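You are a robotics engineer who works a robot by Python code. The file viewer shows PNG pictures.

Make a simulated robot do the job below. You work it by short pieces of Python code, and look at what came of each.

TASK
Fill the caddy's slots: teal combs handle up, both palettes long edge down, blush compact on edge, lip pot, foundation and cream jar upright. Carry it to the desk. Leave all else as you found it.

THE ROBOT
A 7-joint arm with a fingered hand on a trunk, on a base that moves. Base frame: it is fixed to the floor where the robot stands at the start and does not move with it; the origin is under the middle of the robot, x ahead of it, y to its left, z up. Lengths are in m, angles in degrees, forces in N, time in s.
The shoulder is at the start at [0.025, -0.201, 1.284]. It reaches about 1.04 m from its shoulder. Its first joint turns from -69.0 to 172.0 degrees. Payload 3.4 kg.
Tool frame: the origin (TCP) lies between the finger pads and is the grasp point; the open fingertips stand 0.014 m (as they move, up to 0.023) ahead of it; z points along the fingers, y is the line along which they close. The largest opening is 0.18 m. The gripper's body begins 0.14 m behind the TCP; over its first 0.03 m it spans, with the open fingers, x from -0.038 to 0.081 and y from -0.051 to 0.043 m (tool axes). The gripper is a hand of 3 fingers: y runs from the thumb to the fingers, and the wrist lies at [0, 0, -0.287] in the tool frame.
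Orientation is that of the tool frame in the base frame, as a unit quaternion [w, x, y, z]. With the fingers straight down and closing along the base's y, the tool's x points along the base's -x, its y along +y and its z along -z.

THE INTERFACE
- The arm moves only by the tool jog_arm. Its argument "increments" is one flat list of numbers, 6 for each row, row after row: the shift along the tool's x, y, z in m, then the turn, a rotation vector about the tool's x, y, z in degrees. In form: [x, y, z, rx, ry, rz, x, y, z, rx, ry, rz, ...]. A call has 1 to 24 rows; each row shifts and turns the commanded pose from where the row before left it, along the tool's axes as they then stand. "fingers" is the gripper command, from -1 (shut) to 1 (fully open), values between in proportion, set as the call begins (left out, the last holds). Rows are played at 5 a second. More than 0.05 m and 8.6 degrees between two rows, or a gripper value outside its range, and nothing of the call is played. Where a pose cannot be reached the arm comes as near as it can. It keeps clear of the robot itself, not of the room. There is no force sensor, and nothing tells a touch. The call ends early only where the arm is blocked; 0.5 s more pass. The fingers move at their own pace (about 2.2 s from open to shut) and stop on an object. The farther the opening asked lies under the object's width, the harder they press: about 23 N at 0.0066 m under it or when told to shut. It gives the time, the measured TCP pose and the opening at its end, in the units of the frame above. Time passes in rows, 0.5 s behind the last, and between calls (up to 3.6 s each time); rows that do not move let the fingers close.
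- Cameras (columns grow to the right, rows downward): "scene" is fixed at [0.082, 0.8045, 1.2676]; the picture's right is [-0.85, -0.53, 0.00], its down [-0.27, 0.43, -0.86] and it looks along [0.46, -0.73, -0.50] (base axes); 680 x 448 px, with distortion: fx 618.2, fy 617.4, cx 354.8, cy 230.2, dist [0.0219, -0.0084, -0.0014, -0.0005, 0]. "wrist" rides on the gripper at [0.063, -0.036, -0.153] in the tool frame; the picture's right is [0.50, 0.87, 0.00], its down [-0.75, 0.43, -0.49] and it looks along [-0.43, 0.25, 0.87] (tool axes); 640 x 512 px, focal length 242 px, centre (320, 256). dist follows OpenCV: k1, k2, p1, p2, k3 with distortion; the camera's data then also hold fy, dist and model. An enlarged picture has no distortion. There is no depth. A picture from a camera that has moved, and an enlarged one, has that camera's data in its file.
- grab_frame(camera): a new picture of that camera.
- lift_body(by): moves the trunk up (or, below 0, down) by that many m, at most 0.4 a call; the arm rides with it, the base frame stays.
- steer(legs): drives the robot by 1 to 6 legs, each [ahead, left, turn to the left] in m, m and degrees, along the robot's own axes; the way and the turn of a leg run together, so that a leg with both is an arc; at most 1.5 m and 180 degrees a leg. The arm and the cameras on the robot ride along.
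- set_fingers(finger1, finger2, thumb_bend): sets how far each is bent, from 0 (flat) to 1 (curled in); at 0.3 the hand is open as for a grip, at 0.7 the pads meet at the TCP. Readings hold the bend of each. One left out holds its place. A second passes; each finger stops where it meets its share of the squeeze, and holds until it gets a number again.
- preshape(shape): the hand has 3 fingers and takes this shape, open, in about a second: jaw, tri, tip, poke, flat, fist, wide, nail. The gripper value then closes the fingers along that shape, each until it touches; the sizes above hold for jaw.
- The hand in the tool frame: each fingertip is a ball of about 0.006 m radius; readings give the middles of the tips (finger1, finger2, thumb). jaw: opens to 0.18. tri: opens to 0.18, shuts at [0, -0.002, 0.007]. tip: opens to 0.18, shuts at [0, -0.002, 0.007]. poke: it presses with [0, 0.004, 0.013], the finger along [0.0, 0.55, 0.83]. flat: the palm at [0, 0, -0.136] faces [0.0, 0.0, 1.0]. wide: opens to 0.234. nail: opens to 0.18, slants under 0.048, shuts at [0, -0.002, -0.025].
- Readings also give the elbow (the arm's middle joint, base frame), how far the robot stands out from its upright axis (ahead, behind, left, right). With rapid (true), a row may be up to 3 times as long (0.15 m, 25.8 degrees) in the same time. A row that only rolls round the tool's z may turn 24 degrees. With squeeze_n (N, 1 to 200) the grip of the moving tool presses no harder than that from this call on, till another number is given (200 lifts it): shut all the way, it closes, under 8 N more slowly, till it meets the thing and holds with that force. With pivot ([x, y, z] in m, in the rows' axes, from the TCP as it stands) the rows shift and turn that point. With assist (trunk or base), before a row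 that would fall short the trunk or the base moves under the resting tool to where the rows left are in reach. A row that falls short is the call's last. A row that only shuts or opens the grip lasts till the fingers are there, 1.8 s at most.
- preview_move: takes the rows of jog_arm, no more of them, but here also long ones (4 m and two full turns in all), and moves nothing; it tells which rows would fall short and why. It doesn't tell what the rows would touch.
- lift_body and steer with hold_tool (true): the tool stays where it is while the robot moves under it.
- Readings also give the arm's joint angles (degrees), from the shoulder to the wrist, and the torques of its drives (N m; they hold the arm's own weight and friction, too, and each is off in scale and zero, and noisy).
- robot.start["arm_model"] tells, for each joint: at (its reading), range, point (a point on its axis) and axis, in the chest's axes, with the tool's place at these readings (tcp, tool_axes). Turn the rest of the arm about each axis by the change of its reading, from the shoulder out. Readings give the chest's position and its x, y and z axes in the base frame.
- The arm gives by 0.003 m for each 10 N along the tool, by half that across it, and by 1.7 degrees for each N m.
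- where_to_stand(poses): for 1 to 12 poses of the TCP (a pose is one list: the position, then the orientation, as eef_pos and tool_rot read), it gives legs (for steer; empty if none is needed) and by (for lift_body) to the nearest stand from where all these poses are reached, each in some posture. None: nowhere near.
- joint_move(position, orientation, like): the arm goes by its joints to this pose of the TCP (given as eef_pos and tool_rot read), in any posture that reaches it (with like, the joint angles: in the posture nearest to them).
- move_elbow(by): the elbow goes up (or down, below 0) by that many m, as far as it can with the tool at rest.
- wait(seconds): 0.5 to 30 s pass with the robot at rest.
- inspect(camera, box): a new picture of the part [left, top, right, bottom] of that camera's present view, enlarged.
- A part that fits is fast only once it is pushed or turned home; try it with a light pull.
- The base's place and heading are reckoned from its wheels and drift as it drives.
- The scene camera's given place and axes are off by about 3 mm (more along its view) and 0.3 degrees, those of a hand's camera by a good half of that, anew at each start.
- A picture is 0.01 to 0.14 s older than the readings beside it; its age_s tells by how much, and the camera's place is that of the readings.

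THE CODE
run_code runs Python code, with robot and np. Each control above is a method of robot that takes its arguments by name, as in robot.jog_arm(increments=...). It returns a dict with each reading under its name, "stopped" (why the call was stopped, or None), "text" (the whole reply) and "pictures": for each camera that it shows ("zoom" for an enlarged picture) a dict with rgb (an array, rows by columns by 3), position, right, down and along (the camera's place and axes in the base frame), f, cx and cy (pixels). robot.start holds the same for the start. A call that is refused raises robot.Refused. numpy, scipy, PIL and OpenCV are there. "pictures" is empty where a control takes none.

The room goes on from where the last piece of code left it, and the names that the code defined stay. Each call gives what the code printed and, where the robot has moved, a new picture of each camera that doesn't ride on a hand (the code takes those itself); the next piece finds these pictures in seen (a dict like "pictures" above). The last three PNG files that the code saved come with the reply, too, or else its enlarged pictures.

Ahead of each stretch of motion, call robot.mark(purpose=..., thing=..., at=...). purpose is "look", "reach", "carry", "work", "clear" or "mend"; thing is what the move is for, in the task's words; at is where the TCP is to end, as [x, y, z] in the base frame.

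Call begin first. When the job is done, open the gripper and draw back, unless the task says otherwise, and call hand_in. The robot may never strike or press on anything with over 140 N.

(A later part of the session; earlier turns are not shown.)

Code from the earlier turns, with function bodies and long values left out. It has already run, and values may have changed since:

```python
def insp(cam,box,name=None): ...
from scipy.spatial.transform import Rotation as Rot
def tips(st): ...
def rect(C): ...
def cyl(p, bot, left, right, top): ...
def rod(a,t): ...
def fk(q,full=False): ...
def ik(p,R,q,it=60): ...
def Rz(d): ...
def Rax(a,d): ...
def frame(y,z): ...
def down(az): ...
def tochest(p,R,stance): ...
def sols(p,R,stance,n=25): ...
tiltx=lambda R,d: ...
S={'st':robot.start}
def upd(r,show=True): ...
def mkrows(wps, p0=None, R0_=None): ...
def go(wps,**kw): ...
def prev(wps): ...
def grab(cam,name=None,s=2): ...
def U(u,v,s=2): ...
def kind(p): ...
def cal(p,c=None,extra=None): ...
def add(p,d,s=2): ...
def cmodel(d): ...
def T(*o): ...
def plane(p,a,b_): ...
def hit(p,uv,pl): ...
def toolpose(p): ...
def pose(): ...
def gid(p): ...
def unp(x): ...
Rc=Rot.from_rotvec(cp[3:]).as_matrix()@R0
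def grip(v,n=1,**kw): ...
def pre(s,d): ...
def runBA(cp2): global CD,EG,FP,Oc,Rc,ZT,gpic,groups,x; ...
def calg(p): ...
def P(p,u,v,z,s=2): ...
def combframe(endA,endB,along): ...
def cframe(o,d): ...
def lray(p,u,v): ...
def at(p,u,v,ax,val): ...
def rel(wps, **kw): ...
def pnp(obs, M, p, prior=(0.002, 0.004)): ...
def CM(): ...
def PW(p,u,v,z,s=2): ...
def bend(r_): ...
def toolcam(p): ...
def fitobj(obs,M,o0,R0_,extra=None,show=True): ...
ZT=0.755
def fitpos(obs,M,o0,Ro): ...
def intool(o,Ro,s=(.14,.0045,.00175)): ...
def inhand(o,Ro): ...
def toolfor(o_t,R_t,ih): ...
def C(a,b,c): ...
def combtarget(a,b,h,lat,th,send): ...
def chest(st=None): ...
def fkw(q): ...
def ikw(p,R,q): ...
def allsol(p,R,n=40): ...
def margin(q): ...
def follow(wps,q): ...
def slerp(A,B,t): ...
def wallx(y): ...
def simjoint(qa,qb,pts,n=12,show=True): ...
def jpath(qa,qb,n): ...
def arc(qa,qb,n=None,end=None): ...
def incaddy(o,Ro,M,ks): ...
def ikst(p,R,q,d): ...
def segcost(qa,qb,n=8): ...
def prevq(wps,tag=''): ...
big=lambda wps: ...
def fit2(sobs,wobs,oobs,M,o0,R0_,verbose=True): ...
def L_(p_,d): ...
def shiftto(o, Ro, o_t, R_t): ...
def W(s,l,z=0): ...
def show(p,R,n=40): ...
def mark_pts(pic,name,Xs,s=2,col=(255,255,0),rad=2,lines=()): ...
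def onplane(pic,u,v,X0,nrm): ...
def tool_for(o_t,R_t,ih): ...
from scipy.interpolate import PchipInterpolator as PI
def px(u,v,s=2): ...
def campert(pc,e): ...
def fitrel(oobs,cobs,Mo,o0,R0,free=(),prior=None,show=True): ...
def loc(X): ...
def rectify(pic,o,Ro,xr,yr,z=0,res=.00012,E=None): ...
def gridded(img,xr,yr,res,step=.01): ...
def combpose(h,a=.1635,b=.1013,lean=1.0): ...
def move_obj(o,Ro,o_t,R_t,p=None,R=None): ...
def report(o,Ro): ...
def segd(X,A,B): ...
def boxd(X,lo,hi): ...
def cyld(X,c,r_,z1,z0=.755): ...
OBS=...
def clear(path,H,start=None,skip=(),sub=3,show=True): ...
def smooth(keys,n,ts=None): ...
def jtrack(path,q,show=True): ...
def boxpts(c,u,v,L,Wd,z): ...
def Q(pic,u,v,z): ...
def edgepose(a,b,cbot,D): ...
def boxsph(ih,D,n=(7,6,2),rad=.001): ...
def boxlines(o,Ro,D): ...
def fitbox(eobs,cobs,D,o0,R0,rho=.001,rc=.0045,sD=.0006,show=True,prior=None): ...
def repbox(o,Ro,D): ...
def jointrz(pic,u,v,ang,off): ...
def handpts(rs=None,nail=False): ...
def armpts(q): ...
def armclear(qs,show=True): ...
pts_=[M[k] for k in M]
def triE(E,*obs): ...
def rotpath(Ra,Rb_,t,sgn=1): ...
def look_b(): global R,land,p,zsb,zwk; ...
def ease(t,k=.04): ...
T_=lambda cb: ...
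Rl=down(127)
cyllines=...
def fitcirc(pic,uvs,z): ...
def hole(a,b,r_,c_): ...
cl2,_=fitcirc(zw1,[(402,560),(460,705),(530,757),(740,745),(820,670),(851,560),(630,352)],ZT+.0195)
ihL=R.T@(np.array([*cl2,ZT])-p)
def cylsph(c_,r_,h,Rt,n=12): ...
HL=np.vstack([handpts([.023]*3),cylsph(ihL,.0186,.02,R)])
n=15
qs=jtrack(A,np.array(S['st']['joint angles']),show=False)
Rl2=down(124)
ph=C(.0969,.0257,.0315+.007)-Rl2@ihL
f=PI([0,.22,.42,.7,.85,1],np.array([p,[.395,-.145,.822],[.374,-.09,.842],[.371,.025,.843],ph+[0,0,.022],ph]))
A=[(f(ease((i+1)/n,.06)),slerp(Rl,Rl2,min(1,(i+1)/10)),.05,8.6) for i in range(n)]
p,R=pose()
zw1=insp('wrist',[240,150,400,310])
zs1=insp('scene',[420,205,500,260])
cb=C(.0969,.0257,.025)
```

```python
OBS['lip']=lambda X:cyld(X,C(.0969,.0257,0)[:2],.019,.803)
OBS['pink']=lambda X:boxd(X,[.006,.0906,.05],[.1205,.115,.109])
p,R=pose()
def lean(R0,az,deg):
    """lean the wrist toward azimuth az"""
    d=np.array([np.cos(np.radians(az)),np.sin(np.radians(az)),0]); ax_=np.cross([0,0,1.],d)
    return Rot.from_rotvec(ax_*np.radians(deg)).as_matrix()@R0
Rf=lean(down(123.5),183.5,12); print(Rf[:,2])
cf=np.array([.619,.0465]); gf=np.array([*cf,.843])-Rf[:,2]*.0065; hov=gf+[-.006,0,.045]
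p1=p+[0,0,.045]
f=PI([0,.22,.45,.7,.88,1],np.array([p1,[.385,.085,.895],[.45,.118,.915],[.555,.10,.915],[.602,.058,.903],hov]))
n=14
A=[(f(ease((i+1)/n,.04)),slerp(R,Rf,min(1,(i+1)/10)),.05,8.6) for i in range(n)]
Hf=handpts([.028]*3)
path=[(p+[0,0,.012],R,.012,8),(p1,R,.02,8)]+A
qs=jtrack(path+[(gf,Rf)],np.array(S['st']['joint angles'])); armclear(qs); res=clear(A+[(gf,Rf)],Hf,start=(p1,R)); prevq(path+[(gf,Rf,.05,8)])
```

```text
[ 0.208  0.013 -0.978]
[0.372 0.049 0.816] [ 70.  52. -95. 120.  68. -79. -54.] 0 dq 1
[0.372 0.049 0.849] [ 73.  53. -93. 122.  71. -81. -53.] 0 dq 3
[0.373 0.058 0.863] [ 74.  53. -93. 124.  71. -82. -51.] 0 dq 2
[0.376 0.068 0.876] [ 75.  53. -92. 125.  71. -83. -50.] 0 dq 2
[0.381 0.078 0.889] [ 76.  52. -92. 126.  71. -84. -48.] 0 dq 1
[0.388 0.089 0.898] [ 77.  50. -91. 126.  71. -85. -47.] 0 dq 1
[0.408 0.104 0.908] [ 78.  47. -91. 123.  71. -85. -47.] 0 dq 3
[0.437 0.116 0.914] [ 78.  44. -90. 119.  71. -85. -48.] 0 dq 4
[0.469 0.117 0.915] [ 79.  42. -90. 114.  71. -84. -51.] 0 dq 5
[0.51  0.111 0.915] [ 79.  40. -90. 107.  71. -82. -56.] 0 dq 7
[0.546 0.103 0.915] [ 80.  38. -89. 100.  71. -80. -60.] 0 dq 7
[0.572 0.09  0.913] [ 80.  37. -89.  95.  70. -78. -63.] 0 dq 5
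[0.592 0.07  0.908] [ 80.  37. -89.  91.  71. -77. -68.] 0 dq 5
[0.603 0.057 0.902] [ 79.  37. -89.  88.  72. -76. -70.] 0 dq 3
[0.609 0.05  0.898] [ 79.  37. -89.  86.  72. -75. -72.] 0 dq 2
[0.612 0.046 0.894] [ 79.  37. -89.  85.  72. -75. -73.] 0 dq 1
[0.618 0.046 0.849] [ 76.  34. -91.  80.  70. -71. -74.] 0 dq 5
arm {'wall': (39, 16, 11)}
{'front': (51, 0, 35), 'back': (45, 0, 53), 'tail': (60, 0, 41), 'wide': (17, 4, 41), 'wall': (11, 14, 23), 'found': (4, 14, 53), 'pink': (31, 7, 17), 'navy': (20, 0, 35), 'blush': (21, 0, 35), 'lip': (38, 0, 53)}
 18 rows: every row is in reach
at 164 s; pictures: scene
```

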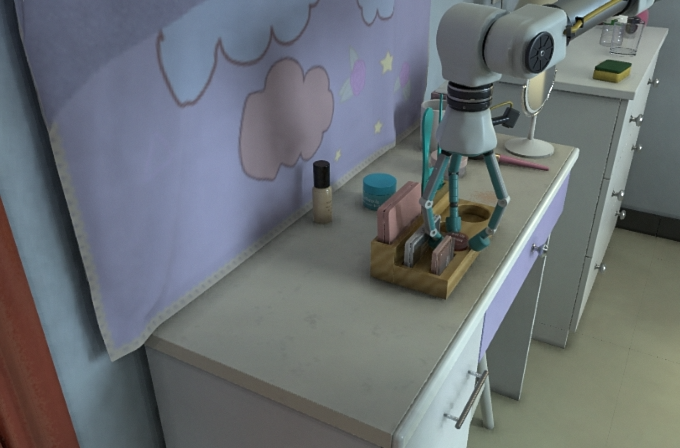

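```python
f=PI([0,.22,.45,.7,.88,1],np.array([p1,[.383,.093,.895],[.45,.128,.915],[.555,.105,.915],[.602,.058,.903],hov]))
A=[(f(ease((i+1)/n,.04)),slerp(R,Rf,min(1,(i+1)/10)),.05,8.6) for i in range(n)]
go([(p+[0,0,.012],R,.012,8),(p1,R,.02,8)])
robot.mark(purpose='reach',thing='foundation',at=[float(x) for x in gf])
go(A); print(S['st']['fingertips'])
pw=grab('wrist','w0.png'); zw1=insp('wrist',[250,140,390,300]); zs1=insp('scene',[275,125,375,230])
zw1['rgb']=np.clip(zw1['rgb']*1.8,0,255).astype(np.uint8)
Ls=cyllines(cf,.0165,(ZT,.815))+cyllines(cf,.014,(.822,.862))
mark_pts(zw1,'z0.png',[],lines=Ls); mark_pts(zs1,'z1.png',[],lines=Ls)
```

```text
t 165.4 stop None pos [0.3706, 0.0528, 0.8489] w 0.0427 bend [0.6, 0.61, 0.6] q [74.2, 53.5, -94.4, 123.2, 71.7, -81.3, -52.3]
  err mm [-1.304  2.316 -0.372] deg [0.04  0.031 0.018]
t 168.9 stop None pos [0.6115, 0.049, 0.8947] w 0.0427 bend [0.6, 0.61, 0.6] q [79.7, 37.1, -90.0, 86.3, 72.0, -74.5, -71.8]
  err mm [-0.128  0.933  0.632] deg [ 0.015 -0.07  -0.15 ]
[[0.0233, 0.0137, 0.0081], [-0.0241, 0.014, 0.0067], [0.0008, -0.0275, 0.0067]]
at 169 s; pictures: scene, w0.png, z0.png, z1.png
```

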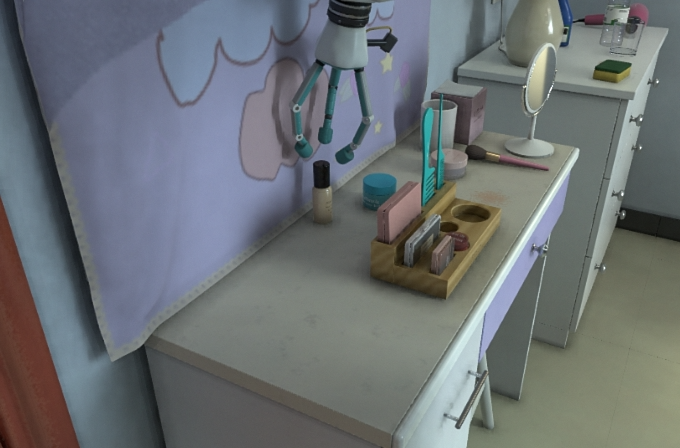

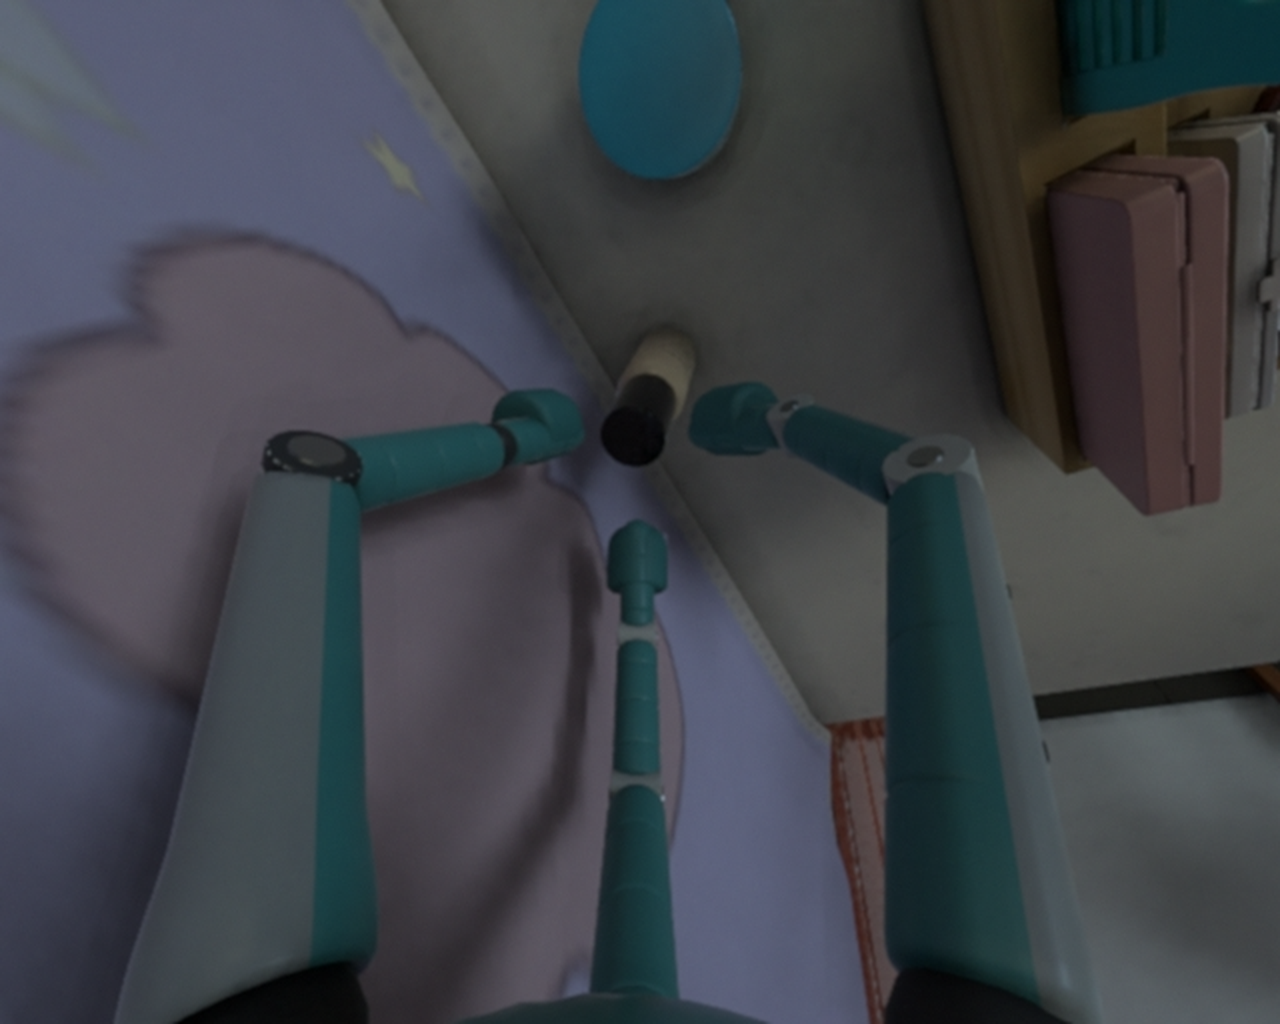

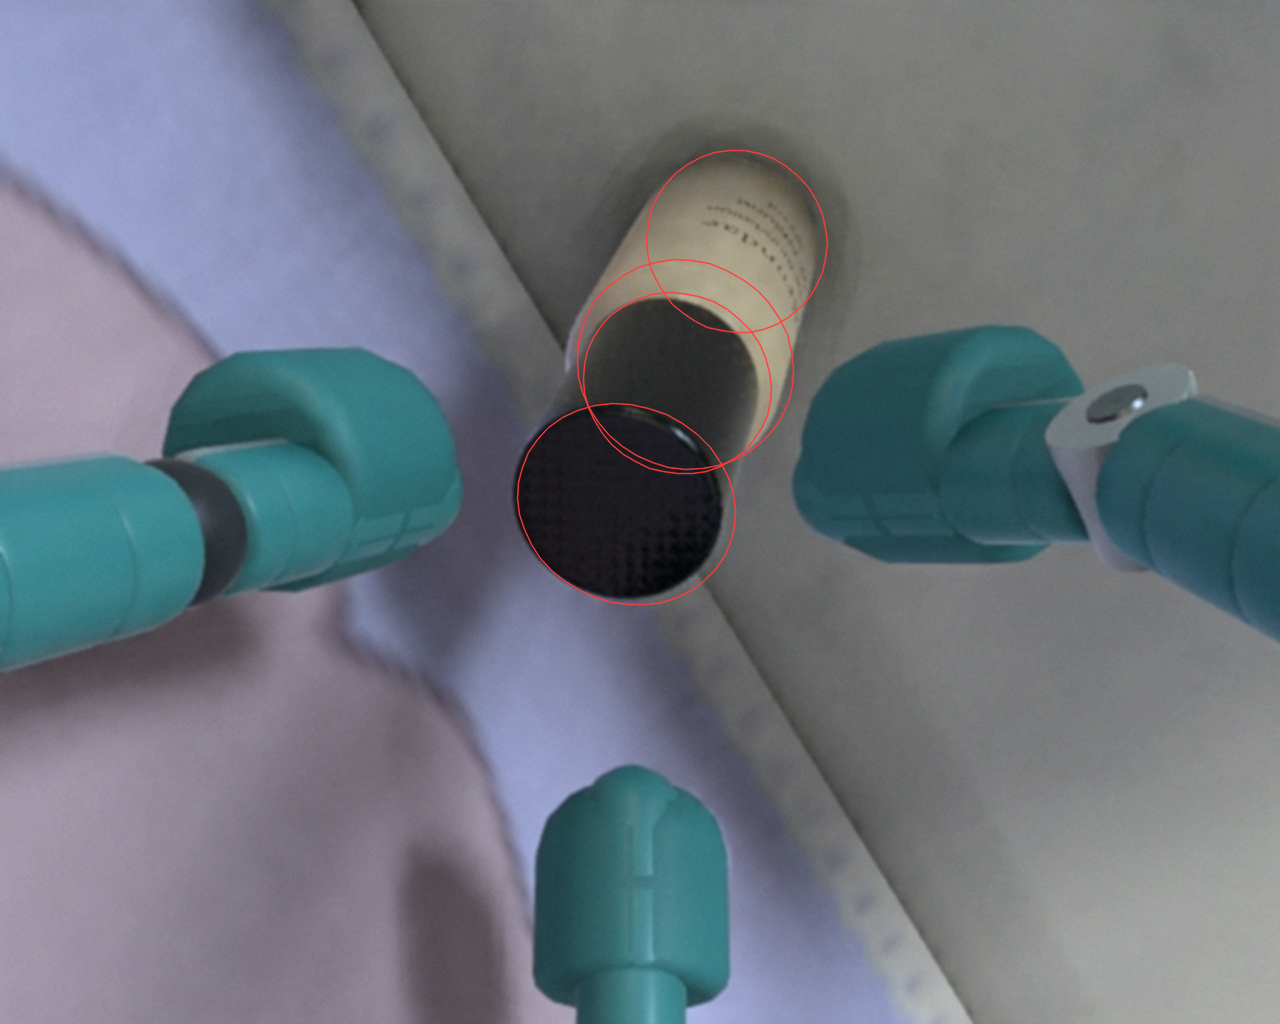

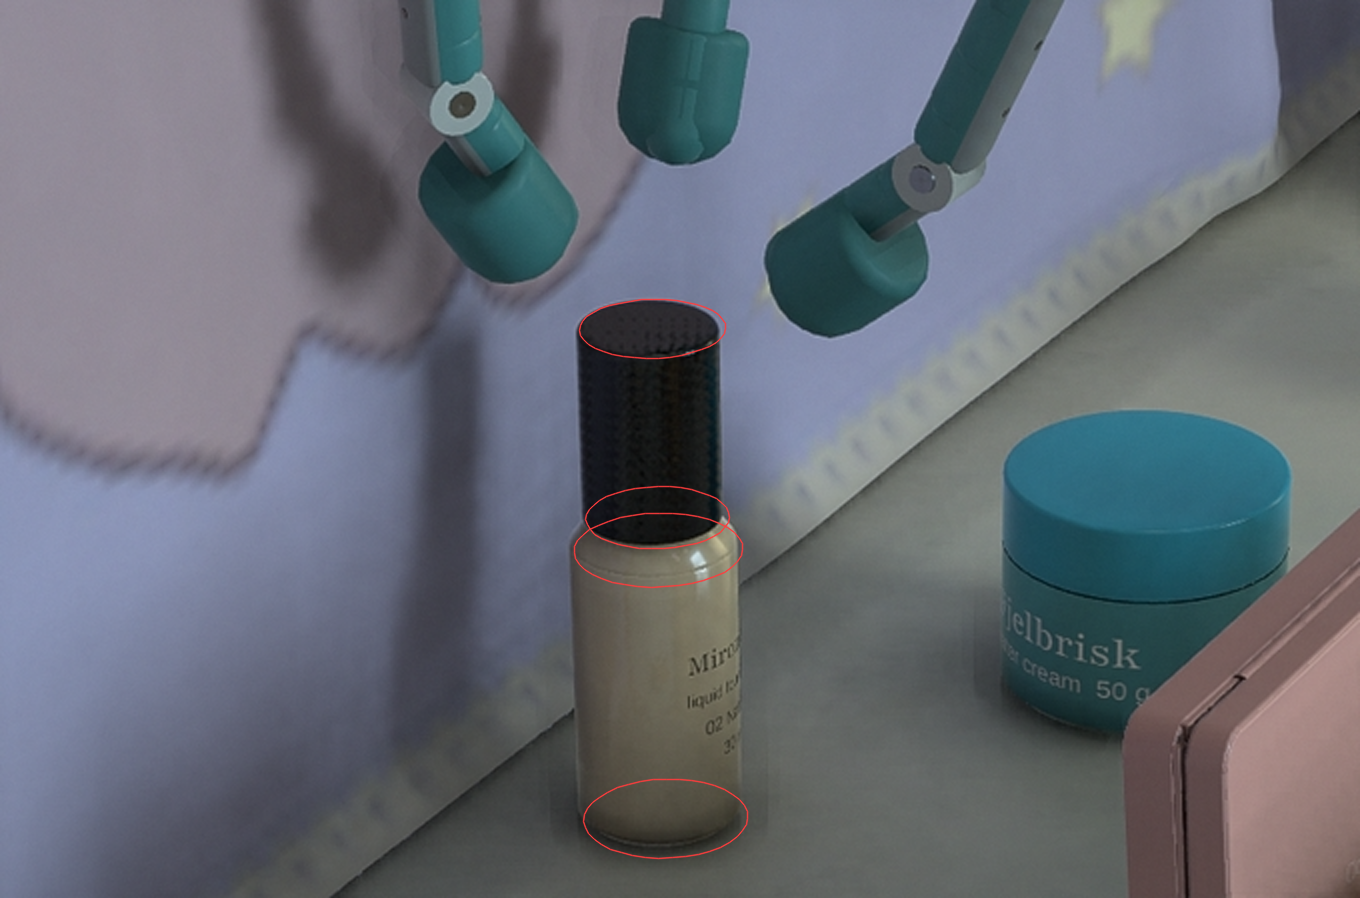

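```python
cf=np.array([.620,.0463]); gf=np.array([*cf,.841])-Rf[:,2]*.0065
go([(gf+[0,0,.028],Rf,.012,3),(gf,Rf,.01,3)])
grip(-0.765)
p,R=pose()
zw1=insp('wrist',[250,140,390,300]); zs1=insp('scene',[275,125,375,230])
zw1['rgb']=np.clip(zw1['rgb']*1.8,0,255).astype(np.uint8)
Ls=cyllines(cf,.0165,(ZT,.815))+cyllines(cf,.0135,(.822,.862))
mark_pts(zw1,'z0.png',[],lines=Ls); mark_pts(zs1,'z1.png',[],lines=Ls)
```

```text
t 170.4 stop None pos [0.6188, 0.0465, 0.8469] w 0.0427 bend [0.6, 0.61, 0.6] q [75.9, 35.0, -90.7, 81.3, 69.8, -70.5, -73.5]
  err mm [-0.53  -0.403  0.225] deg [-0.071 -0.063  0.009]
t 171.6 stop None pos [0.6187, 0.0465, 0.8467] w 0.0275 bend [0.65, 0.65, 0.64] q [75.9, 35.0, -90.7, 81.3, 69.8, -70.5, -73.4]
  tips [[0.0165, 0.0091, 0.0061], [-0.0146, 0.0104, 0.0058], [0.0001, -0.0161, 0.006]]
at 172 s; pictures: scene, z0.png, z1.png
```

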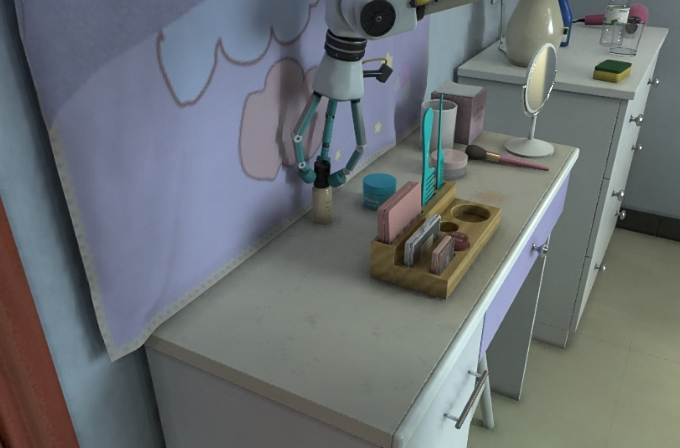

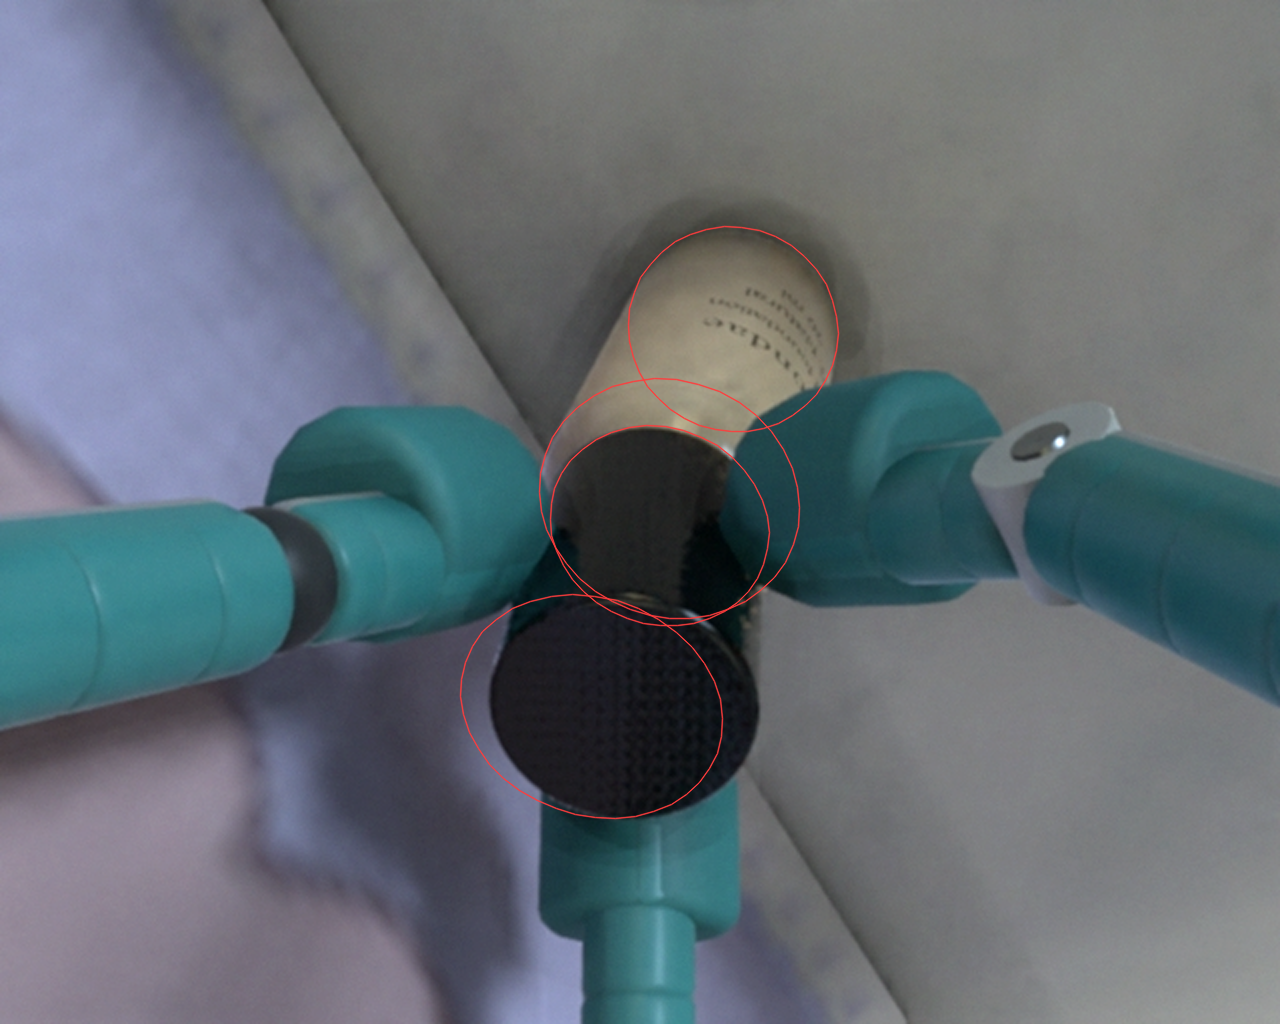

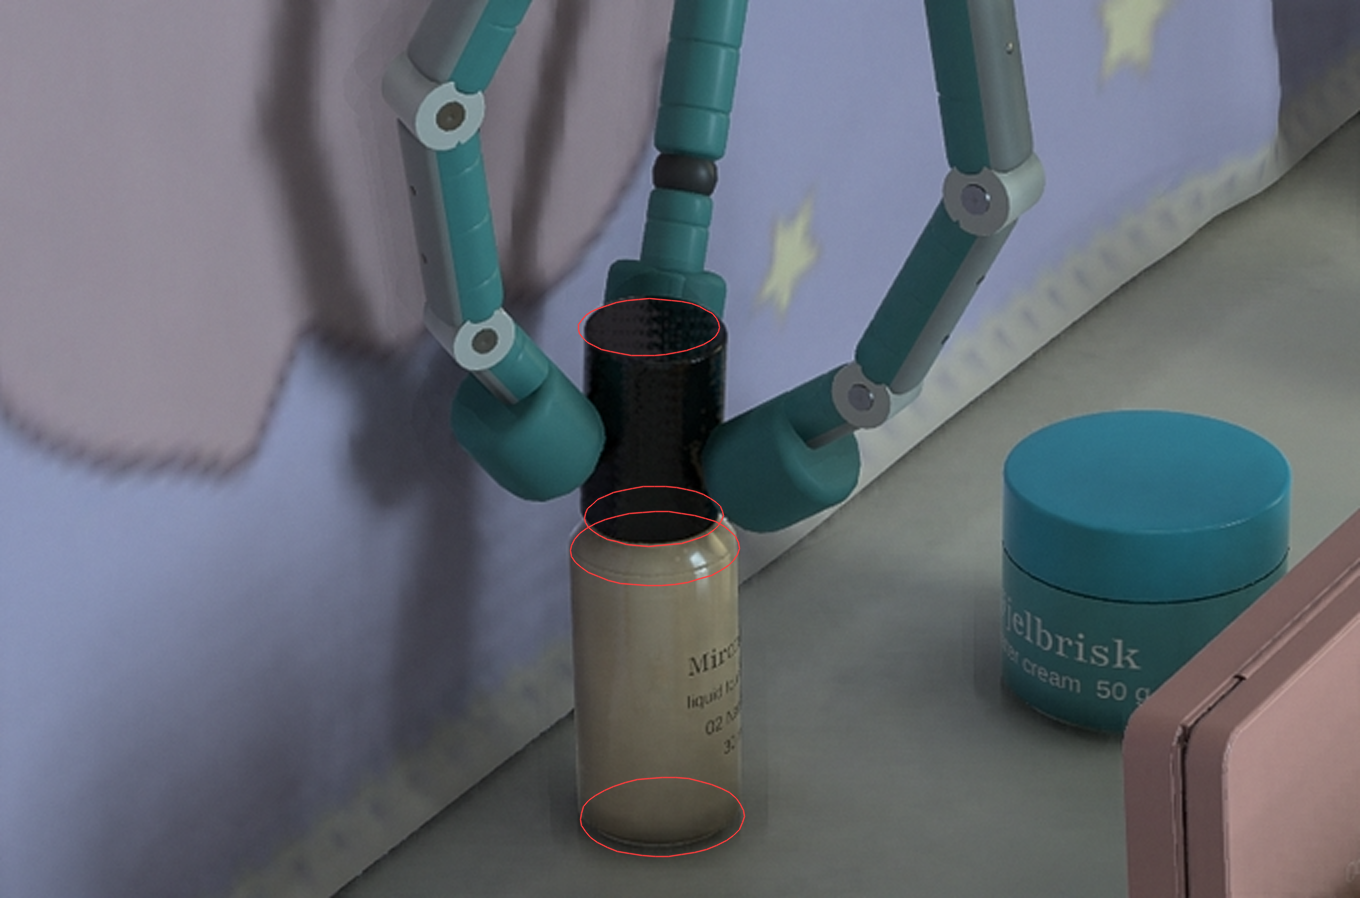

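```python
robot.mark(purpose='mend',thing='foundation',at=[.619,.046,.818])
grip(-0.48)
zw1=insp('wrist',[250,140,390,300]); zs1=insp('scene',[290,150,360,230])
zw1['rgb']=np.clip(zw1['rgb']*1.8,0,255).astype(np.uint8)
Ls=cyllines(cf,.0165,(ZT,.817))+cyllines(cf,.0135,(.8225,.862))
mark_pts(zw1,'z0.png',[],lines=Ls); mark_pts(zs1,'z1.png',[],lines=Ls)
```

```text
t 172.9 stop None pos [0.6187, 0.0466, 0.8467] w 0.0475 bend [0.6, 0.6, 0.59] q [75.9, 35.0, -90.7, 81.3, 69.8, -70.5, -73.4]
  tips [[0.0247, 0.0152, 0.007], [-0.0249, 0.0148, 0.0071], [-0.0003, -0.0298, 0.0074]]
at 173 s; pictures: scene, z0.png, z1.png
```

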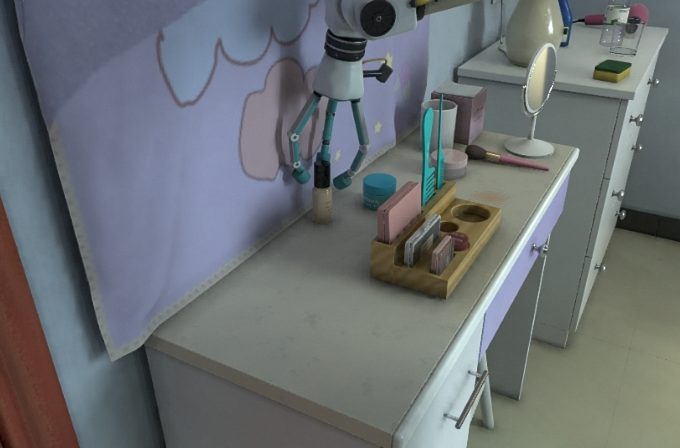

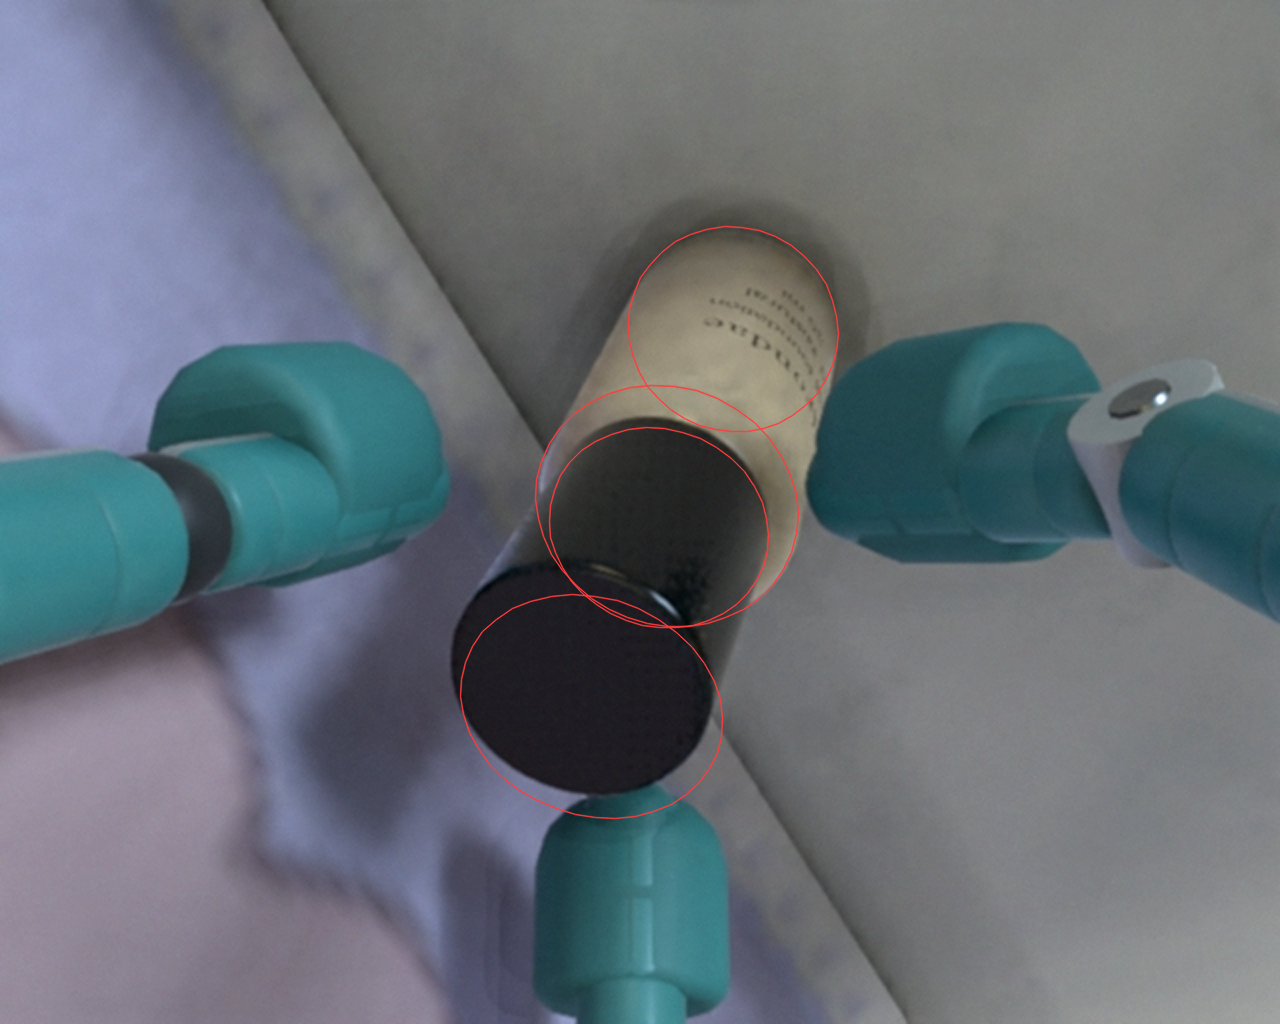

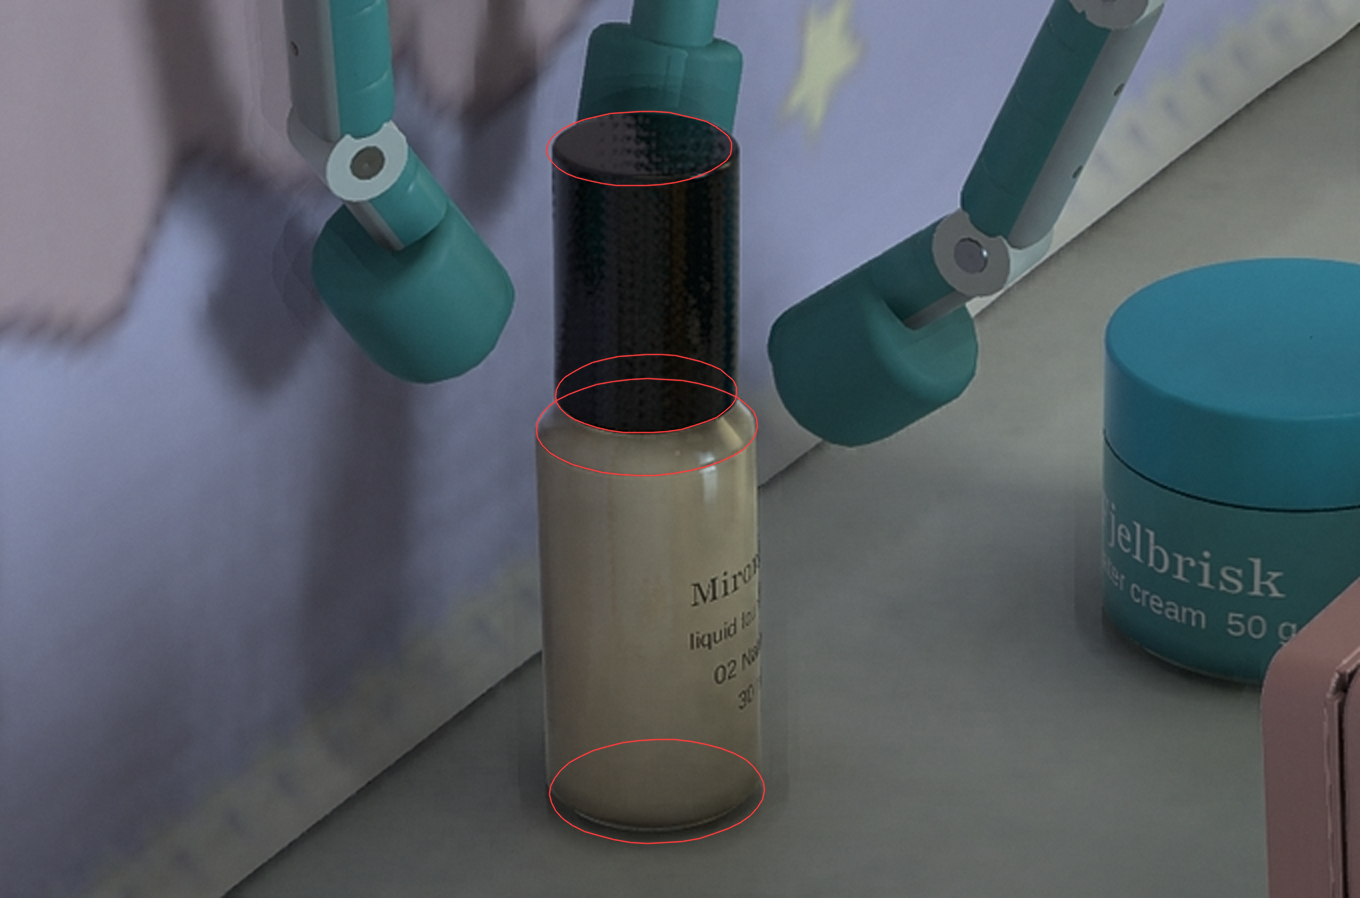

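```python
OBS['navy']=lambda X:boxd(X,[.008,.056,.03],[.1105,.0715,.069])
for tilt in (12,9):
    Rf2=lean(down(123.5),183.5,tilt)
    gb=np.array([*cf,.811])-Rf2[:,2]*.0065
    print('pick',tilt,end=' '); r_=clear([(gb,Rf2)],handpts([.0295]*3),start=(gb+[0,0,.03],Rf2))
    for dl in (-20,-15,-10,-5,0,5):
        Rt=Rz(dl)@Rf2; pt=C(.1417,.0565,.004+.002+.056)-Rt[:,2]*.0065
        print(dl,end=' '); r_=clear([(pt,Rt)],handpts([.0255]*3),start=(pt+[0,0,.05],Rt),skip=('table','found','blush','front'))
```

```text
pick 12 {'wall': (10, 0, 23), 'table': (43, 0, 17), 'found': (5, 0, 17)}
-20 {'back': (1, 0, 35), 'tail': (37, 0, 47), 'wide': (17, 0, 27), 'pink': (-2, 0, 28), 'navy': (7, 0, 34), 'lip': (15, 0, 17)}
-15 {'back': (2, 0, 35), 'tail': (32, 0, 41), 'wide': (20, 0, 35), 'pink': (1, 0, 28), 'navy': (5, 0, 34), 'lip': (16, 0, 17)}
-10 {'back': (3, 0, 35), 'tail': (27, 0, 41), 'wide': (22, 0, 35), 'pink': (4, 0, 28), 'navy': (2, 0, 34), 'lip': (18, 0, 17)}
-5 {'back': (5, 0, 35), 'tail': (23, 0, 41), 'wide': (22, 0, 47), 'pink': (8, 0, 28), 'navy': (1, 0, 34), 'lip': (20, 0, 17)}
0 {'back': (7, 0, 53), 'tail': (18, 0, 41), 'wide': (19, 0, 47), 'pink': (11, 0, 29), 'navy': (0, 0, 34), 'lip': (22, 0, 17)}
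5 {'back': (5, 0, 53), 'tail': (15, 0, 41), 'wide': (15, 0, 46), 'pink': (15, 0, 29), 'navy': (-1, 0, 34), 'lip': (24, 0, 17)}
pick 9 {'wall': (5, 0, 23), 'table': (44, 0, 17), 'found': (5, 0, 17)}
-20 {'back': (0, 0, 35), 'tail': (32, 0, 41), 'wide': (16, 0, 27), 'pink': (-4, 0, 28), 'navy': (7, 0, 34), 'lip': (15, 0, 17)}
-15 {'back': (1, 0, 35), 'tail': (28, 0, 41), 'wide': (19, 0, 27), 'pink': (-1, 0, 28), 'navy': (5, 0, 34), 'lip': (17, 0, 17)}
-10 {'back': (3, 0, 35), 'tail': (23, 0, 41), 'wide': (22, 0, 35), 'pink': (2, 0, 28), 'navy': (3, 0, 34), 'lip': (19, 0, 17)}
-5 {'back': (5, 0, 35), 'tail': (18, 0, 41), 'wide': (20, 0, 46), 'pink': (5, 0, 28), 'navy': (1, 0, 34), 'lip': (20, 0, 17)}
0 {'back': (6, 0, 53), 'tail': (14, 0, 41), 'wide': (16, 0, 45), 'pink': (9, 0, 28), 'navy': (-1, 0, 34), 'lip': (22, 0, 17)}
5 {'back': (5, 0, 53), 'tail': (11, 0, 41), 'wide': (12, 0, 45), 'pink': (13, 0, 28), 'navy': (-2, 0, 34), 'lip': (24, 0, 17)}
at 173 s; pictures: none, as the robot has not moved
```

```python
gb=np.array([*cf,.8105])-Rf[:,2]*.0065
go([(gb,Rf,.01,3)])
grip(-0.70)
p,R=pose()
zw1=insp('wrist',[240,160,400,330]); zs1=insp('scene',[290,150,360,230])
zw1['rgb']=np.clip(zw1['rgb']*1.8,0,255).astype(np.uint8)
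land=[p+R@np.array(t) for t in S['st']['fingertips']]; print(land)
mark_pts(zw1,'z0.png',land,lines=Ls); mark_pts(zs1,'z1.png',land,lines=Ls)
```

```text
t 174.2 stop None pos [0.62, 0.0455, 0.8161] w 0.0467 bend [0.6, 0.6, 0.59] q [73.4, 33.6, -91.2, 78.2, 68.4, -67.9, -74.3]
  err mm [ 2.361 -2.322 -0.092] deg [-0.002 -0.066  0.108]
t 176.4 stop None pos [0.6192, 0.0451, 0.8169] w 0.0318 bend [0.63, 0.64, 0.63] q [73.5, 33.7, -91.2, 78.4, 68.4, -67.9, -74.2]
  tips [[0.0193, 0.0113, 0.0065], [-0.0163, 0.0101, 0.0065], [-0.0005, -0.0189, 0.0058]]
[array([0.599, 0.044, 0.806]), array([0.629, 0.063, 0.813]), array([0.631, 0.03 , 0.813])]
at 176 s; pictures: scene, z0.png, z1.png
```

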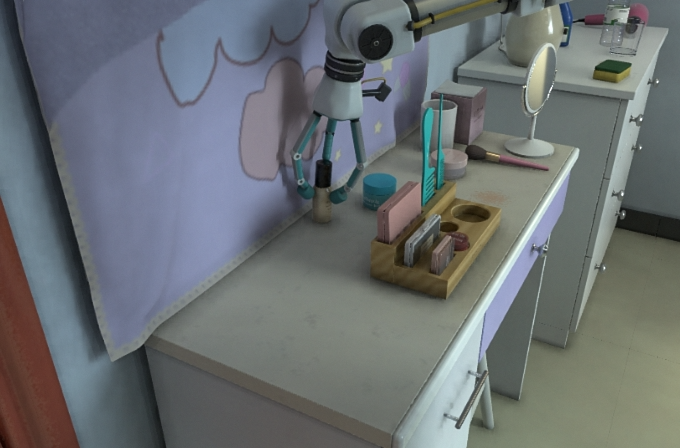

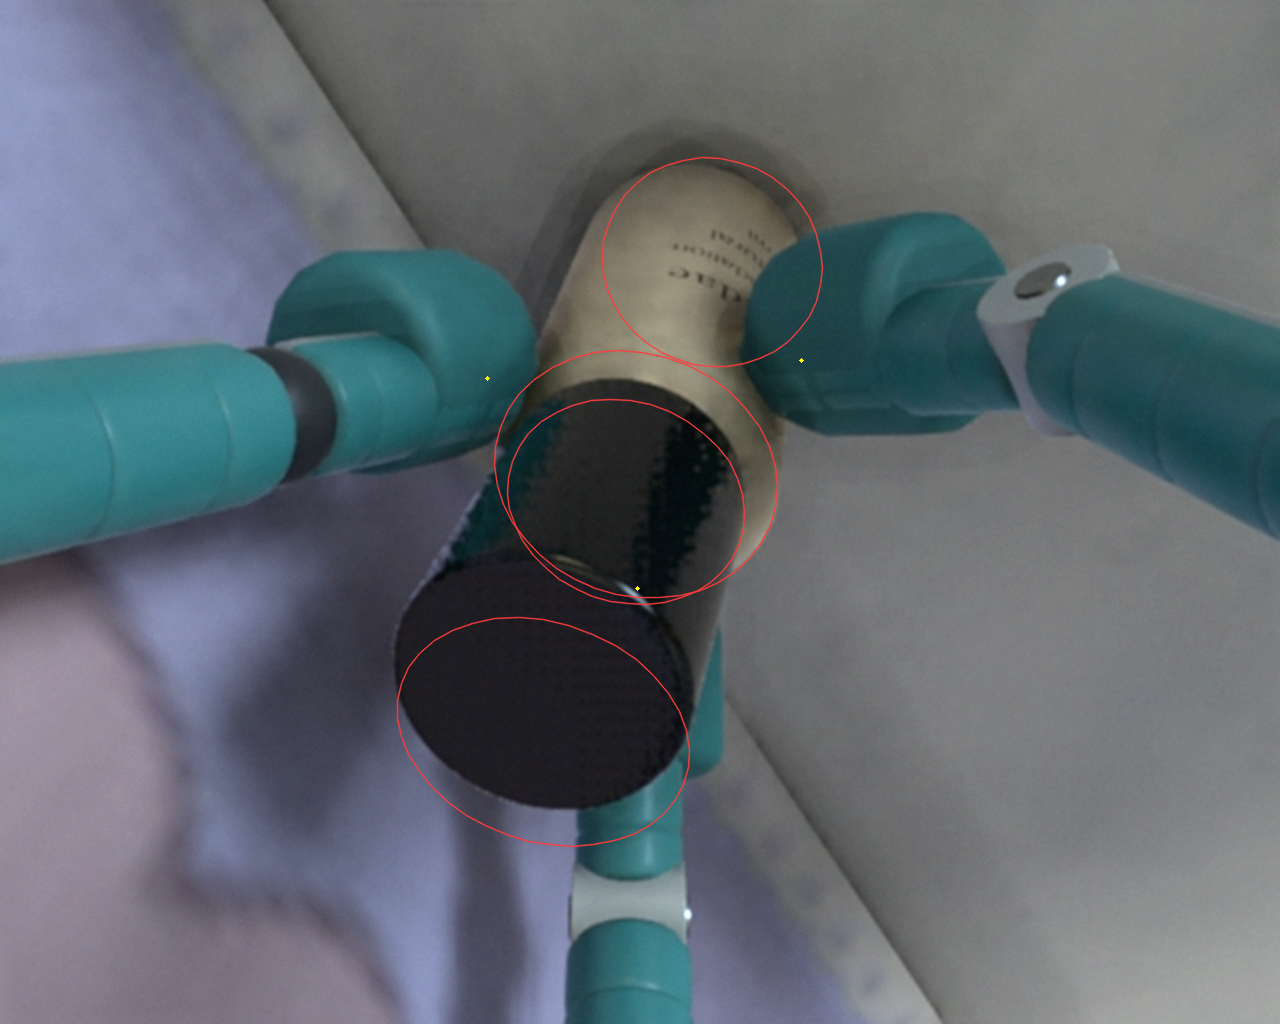

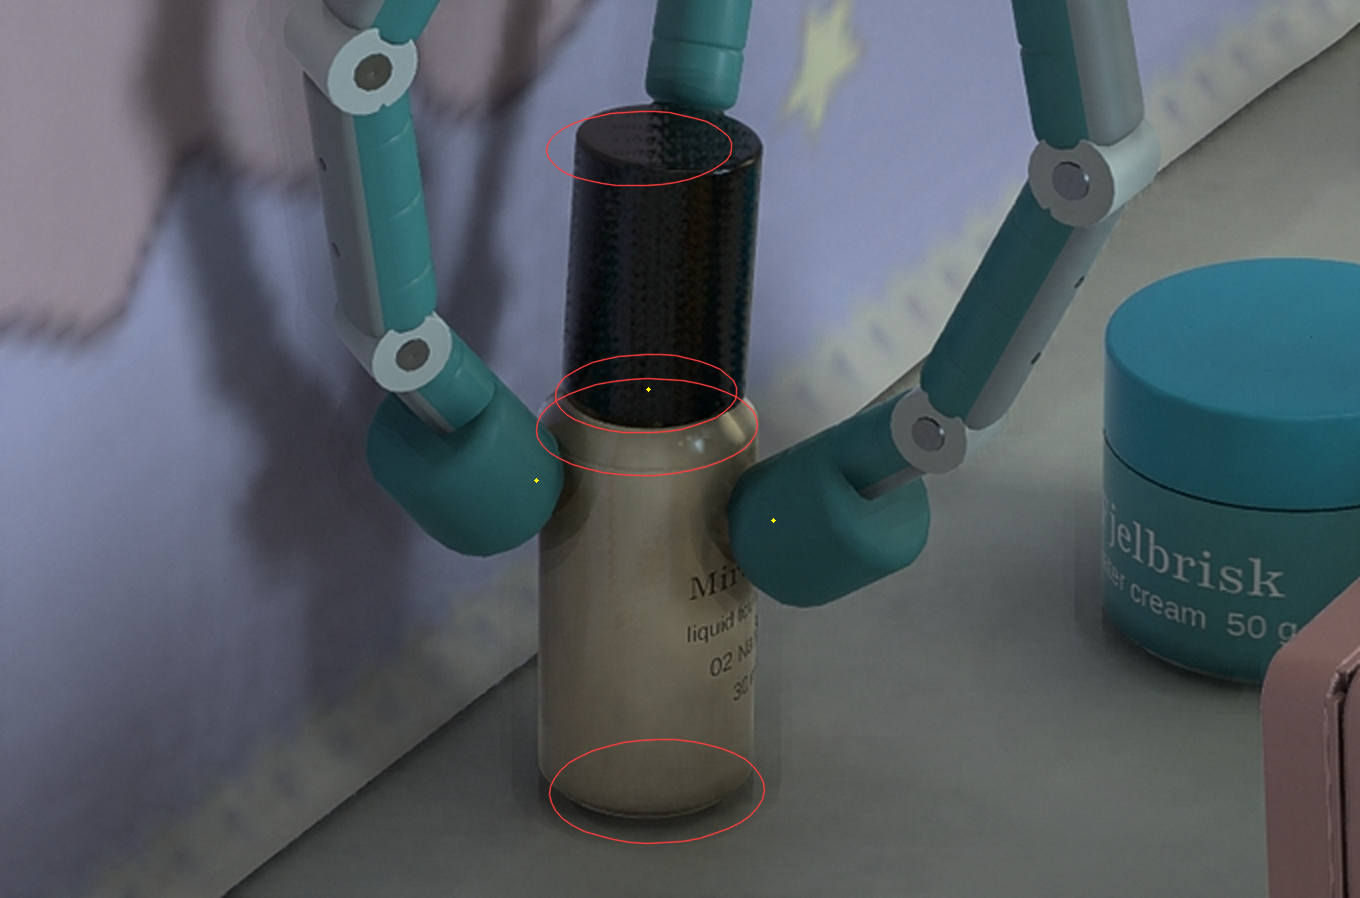

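```python
p,R=pose()
axF=np.array([-.022,-.018,1.]); axF/=np.linalg.norm(axF)
botF=np.array([.6215,.0468,ZT+.0012])
ihF=(R.T@(botF-p),R.T@axF)
def cylsph2(c_,z,r_,h,n=12,k=6):
    u=np.cross(z,[1,0,0]); u/=np.linalg.norm(u); v=np.cross(z,u)
    return np.array([[*(c_+z*hh+r_*(u*np.cos(t)+v*np.sin(t))),.0005] for hh in np.linspace(0,h,k) for t in np.linspace(0,2*np.pi,n,endpoint=False)])
HF=np.vstack([handpts([.021]*3),cylsph2(*ihF,.0165,.107)])
OBS.pop('found',None)
def upright(Rt,ax_t):
    a_=Rt@ax_t; w=np.cross(a_,[0,0,1.]); return Rot.from_rotvec(w/np.linalg.norm(w)*np.arcsin(np.linalg.norm(w))).as_matrix()@Rt
Rh=upright(Rz(-11)@R,ihF[1]); ph=C(.1417,.0555,.0315+.010)-Rh@ihF[0]; print(ph,Rh[:,2])
f=PI([0,.1,.27,.47,.63,.78,.9,1],np.array([p,p+[-.002,0,.03],[.595,.085,.925],[.50,.125,.955],[.415,.11,.955],[.392,.035,.925],ph+[-.003,.002,.025],ph]))
n=24
A=[(f(ease((i+1)/n,.04)),slerp(R,Rh,np.clip((i-3)/14,0,1)),.05,8.6) for i in range(n)]
qs=jtrack(A,np.array(S['st']['joint angles']),show=False); armclear(qs); res=clear(A,HF); prevq(A)
rows=np.array(mkrows(A)); print(np.linalg.norm(rows[:,:3],axis=1))
```

```text
[0.405 0.007 0.86 ] [ 0.184 -0.041 -0.982]
arm {'wall': (38, 0, 11)}
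{'front': (9, 23, 67), 'back': (9, 23, 62), 'tail': (28, 23, 41), 'wide': (23, 23, 34), 'wall': (10, 0, 41), 'table': (3, 0, 69), 'pink': (12, 23, 33), 'navy': (11, 20, 65), 'blush': (51, 18, 66), 'lip': (18, 23, 66)}
 24 rows: every row is in reach
[0.008 0.01  0.011 0.015 0.022 0.025 0.024 0.019 0.026 0.03  0.03  0.028 0.033 0.028 0.018 0.029 0.031 0.021 0.018 0.016 0.012 0.009 0.008 0.007]
at 176 s; pictures: scene
```

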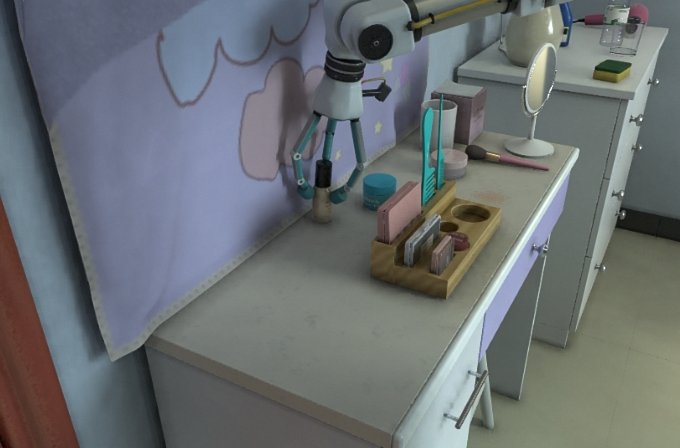

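```python
robot.mark(purpose='carry',thing='foundation',at=[float(ph[0]),float(ph[1]),float(ph[2]-.036)])
go(A); print(S['st']['fingertips'])
p,R=pose(); cb=p+R@ihF[0]; axn=R@ihF[1]
def cyl3(cb,ax_,prof):
    u=np.cross(ax_,[1,0,0]); u/=np.linalg.norm(u); v=np.cross(ax_,u)
    return [[cb+ax_*h+r_*(u*np.cos(t)+v*np.sin(t)) for t in np.linspace(0,2*np.pi,40)] for h,r_ in prof]
profF=[(0.001,.0165),(.062,.0165),(.0675,.0135),(.107,.0135)]
hF=hole(.1417,.0565,.019,.0315)
zw1=insp('wrist',[240,140,420,330]); zs1=insp('scene',[405,150,505,245])
zw1['rgb']=np.clip(zw1['rgb']*1.6,0,255).astype(np.uint8)
mark_pts(zw1,'z0.png',pts_,lines=cyl3(cb,axn,profF)+[hF]); mark_pts(zs1,'z1.png',[],lines=cyl3(cb,axn,profF)+[hF]); print(loc(cb)*1000,axn@Rc)
```

```text
t 181.7 stop None pos [0.4044, 0.008, 0.862] w 0.0324 bend [0.64, 0.64, 0.63] q [71.8, 59.4, -93.8, 125.9, 59.1, -78.5, -42.0]
  err mm [ 0.097 -0.789  2.794] deg [-0.136  0.285  0.232]
[[0.0175, 0.0119, 0.006], [-0.0163, 0.0101, 0.0065], [-0.0001, -0.0176, 0.0063]]
[142.617  55.237  44.29 ] [-0.002  0.005  1.   ]
at 182 s; pictures: scene, z0.png, z1.png
```

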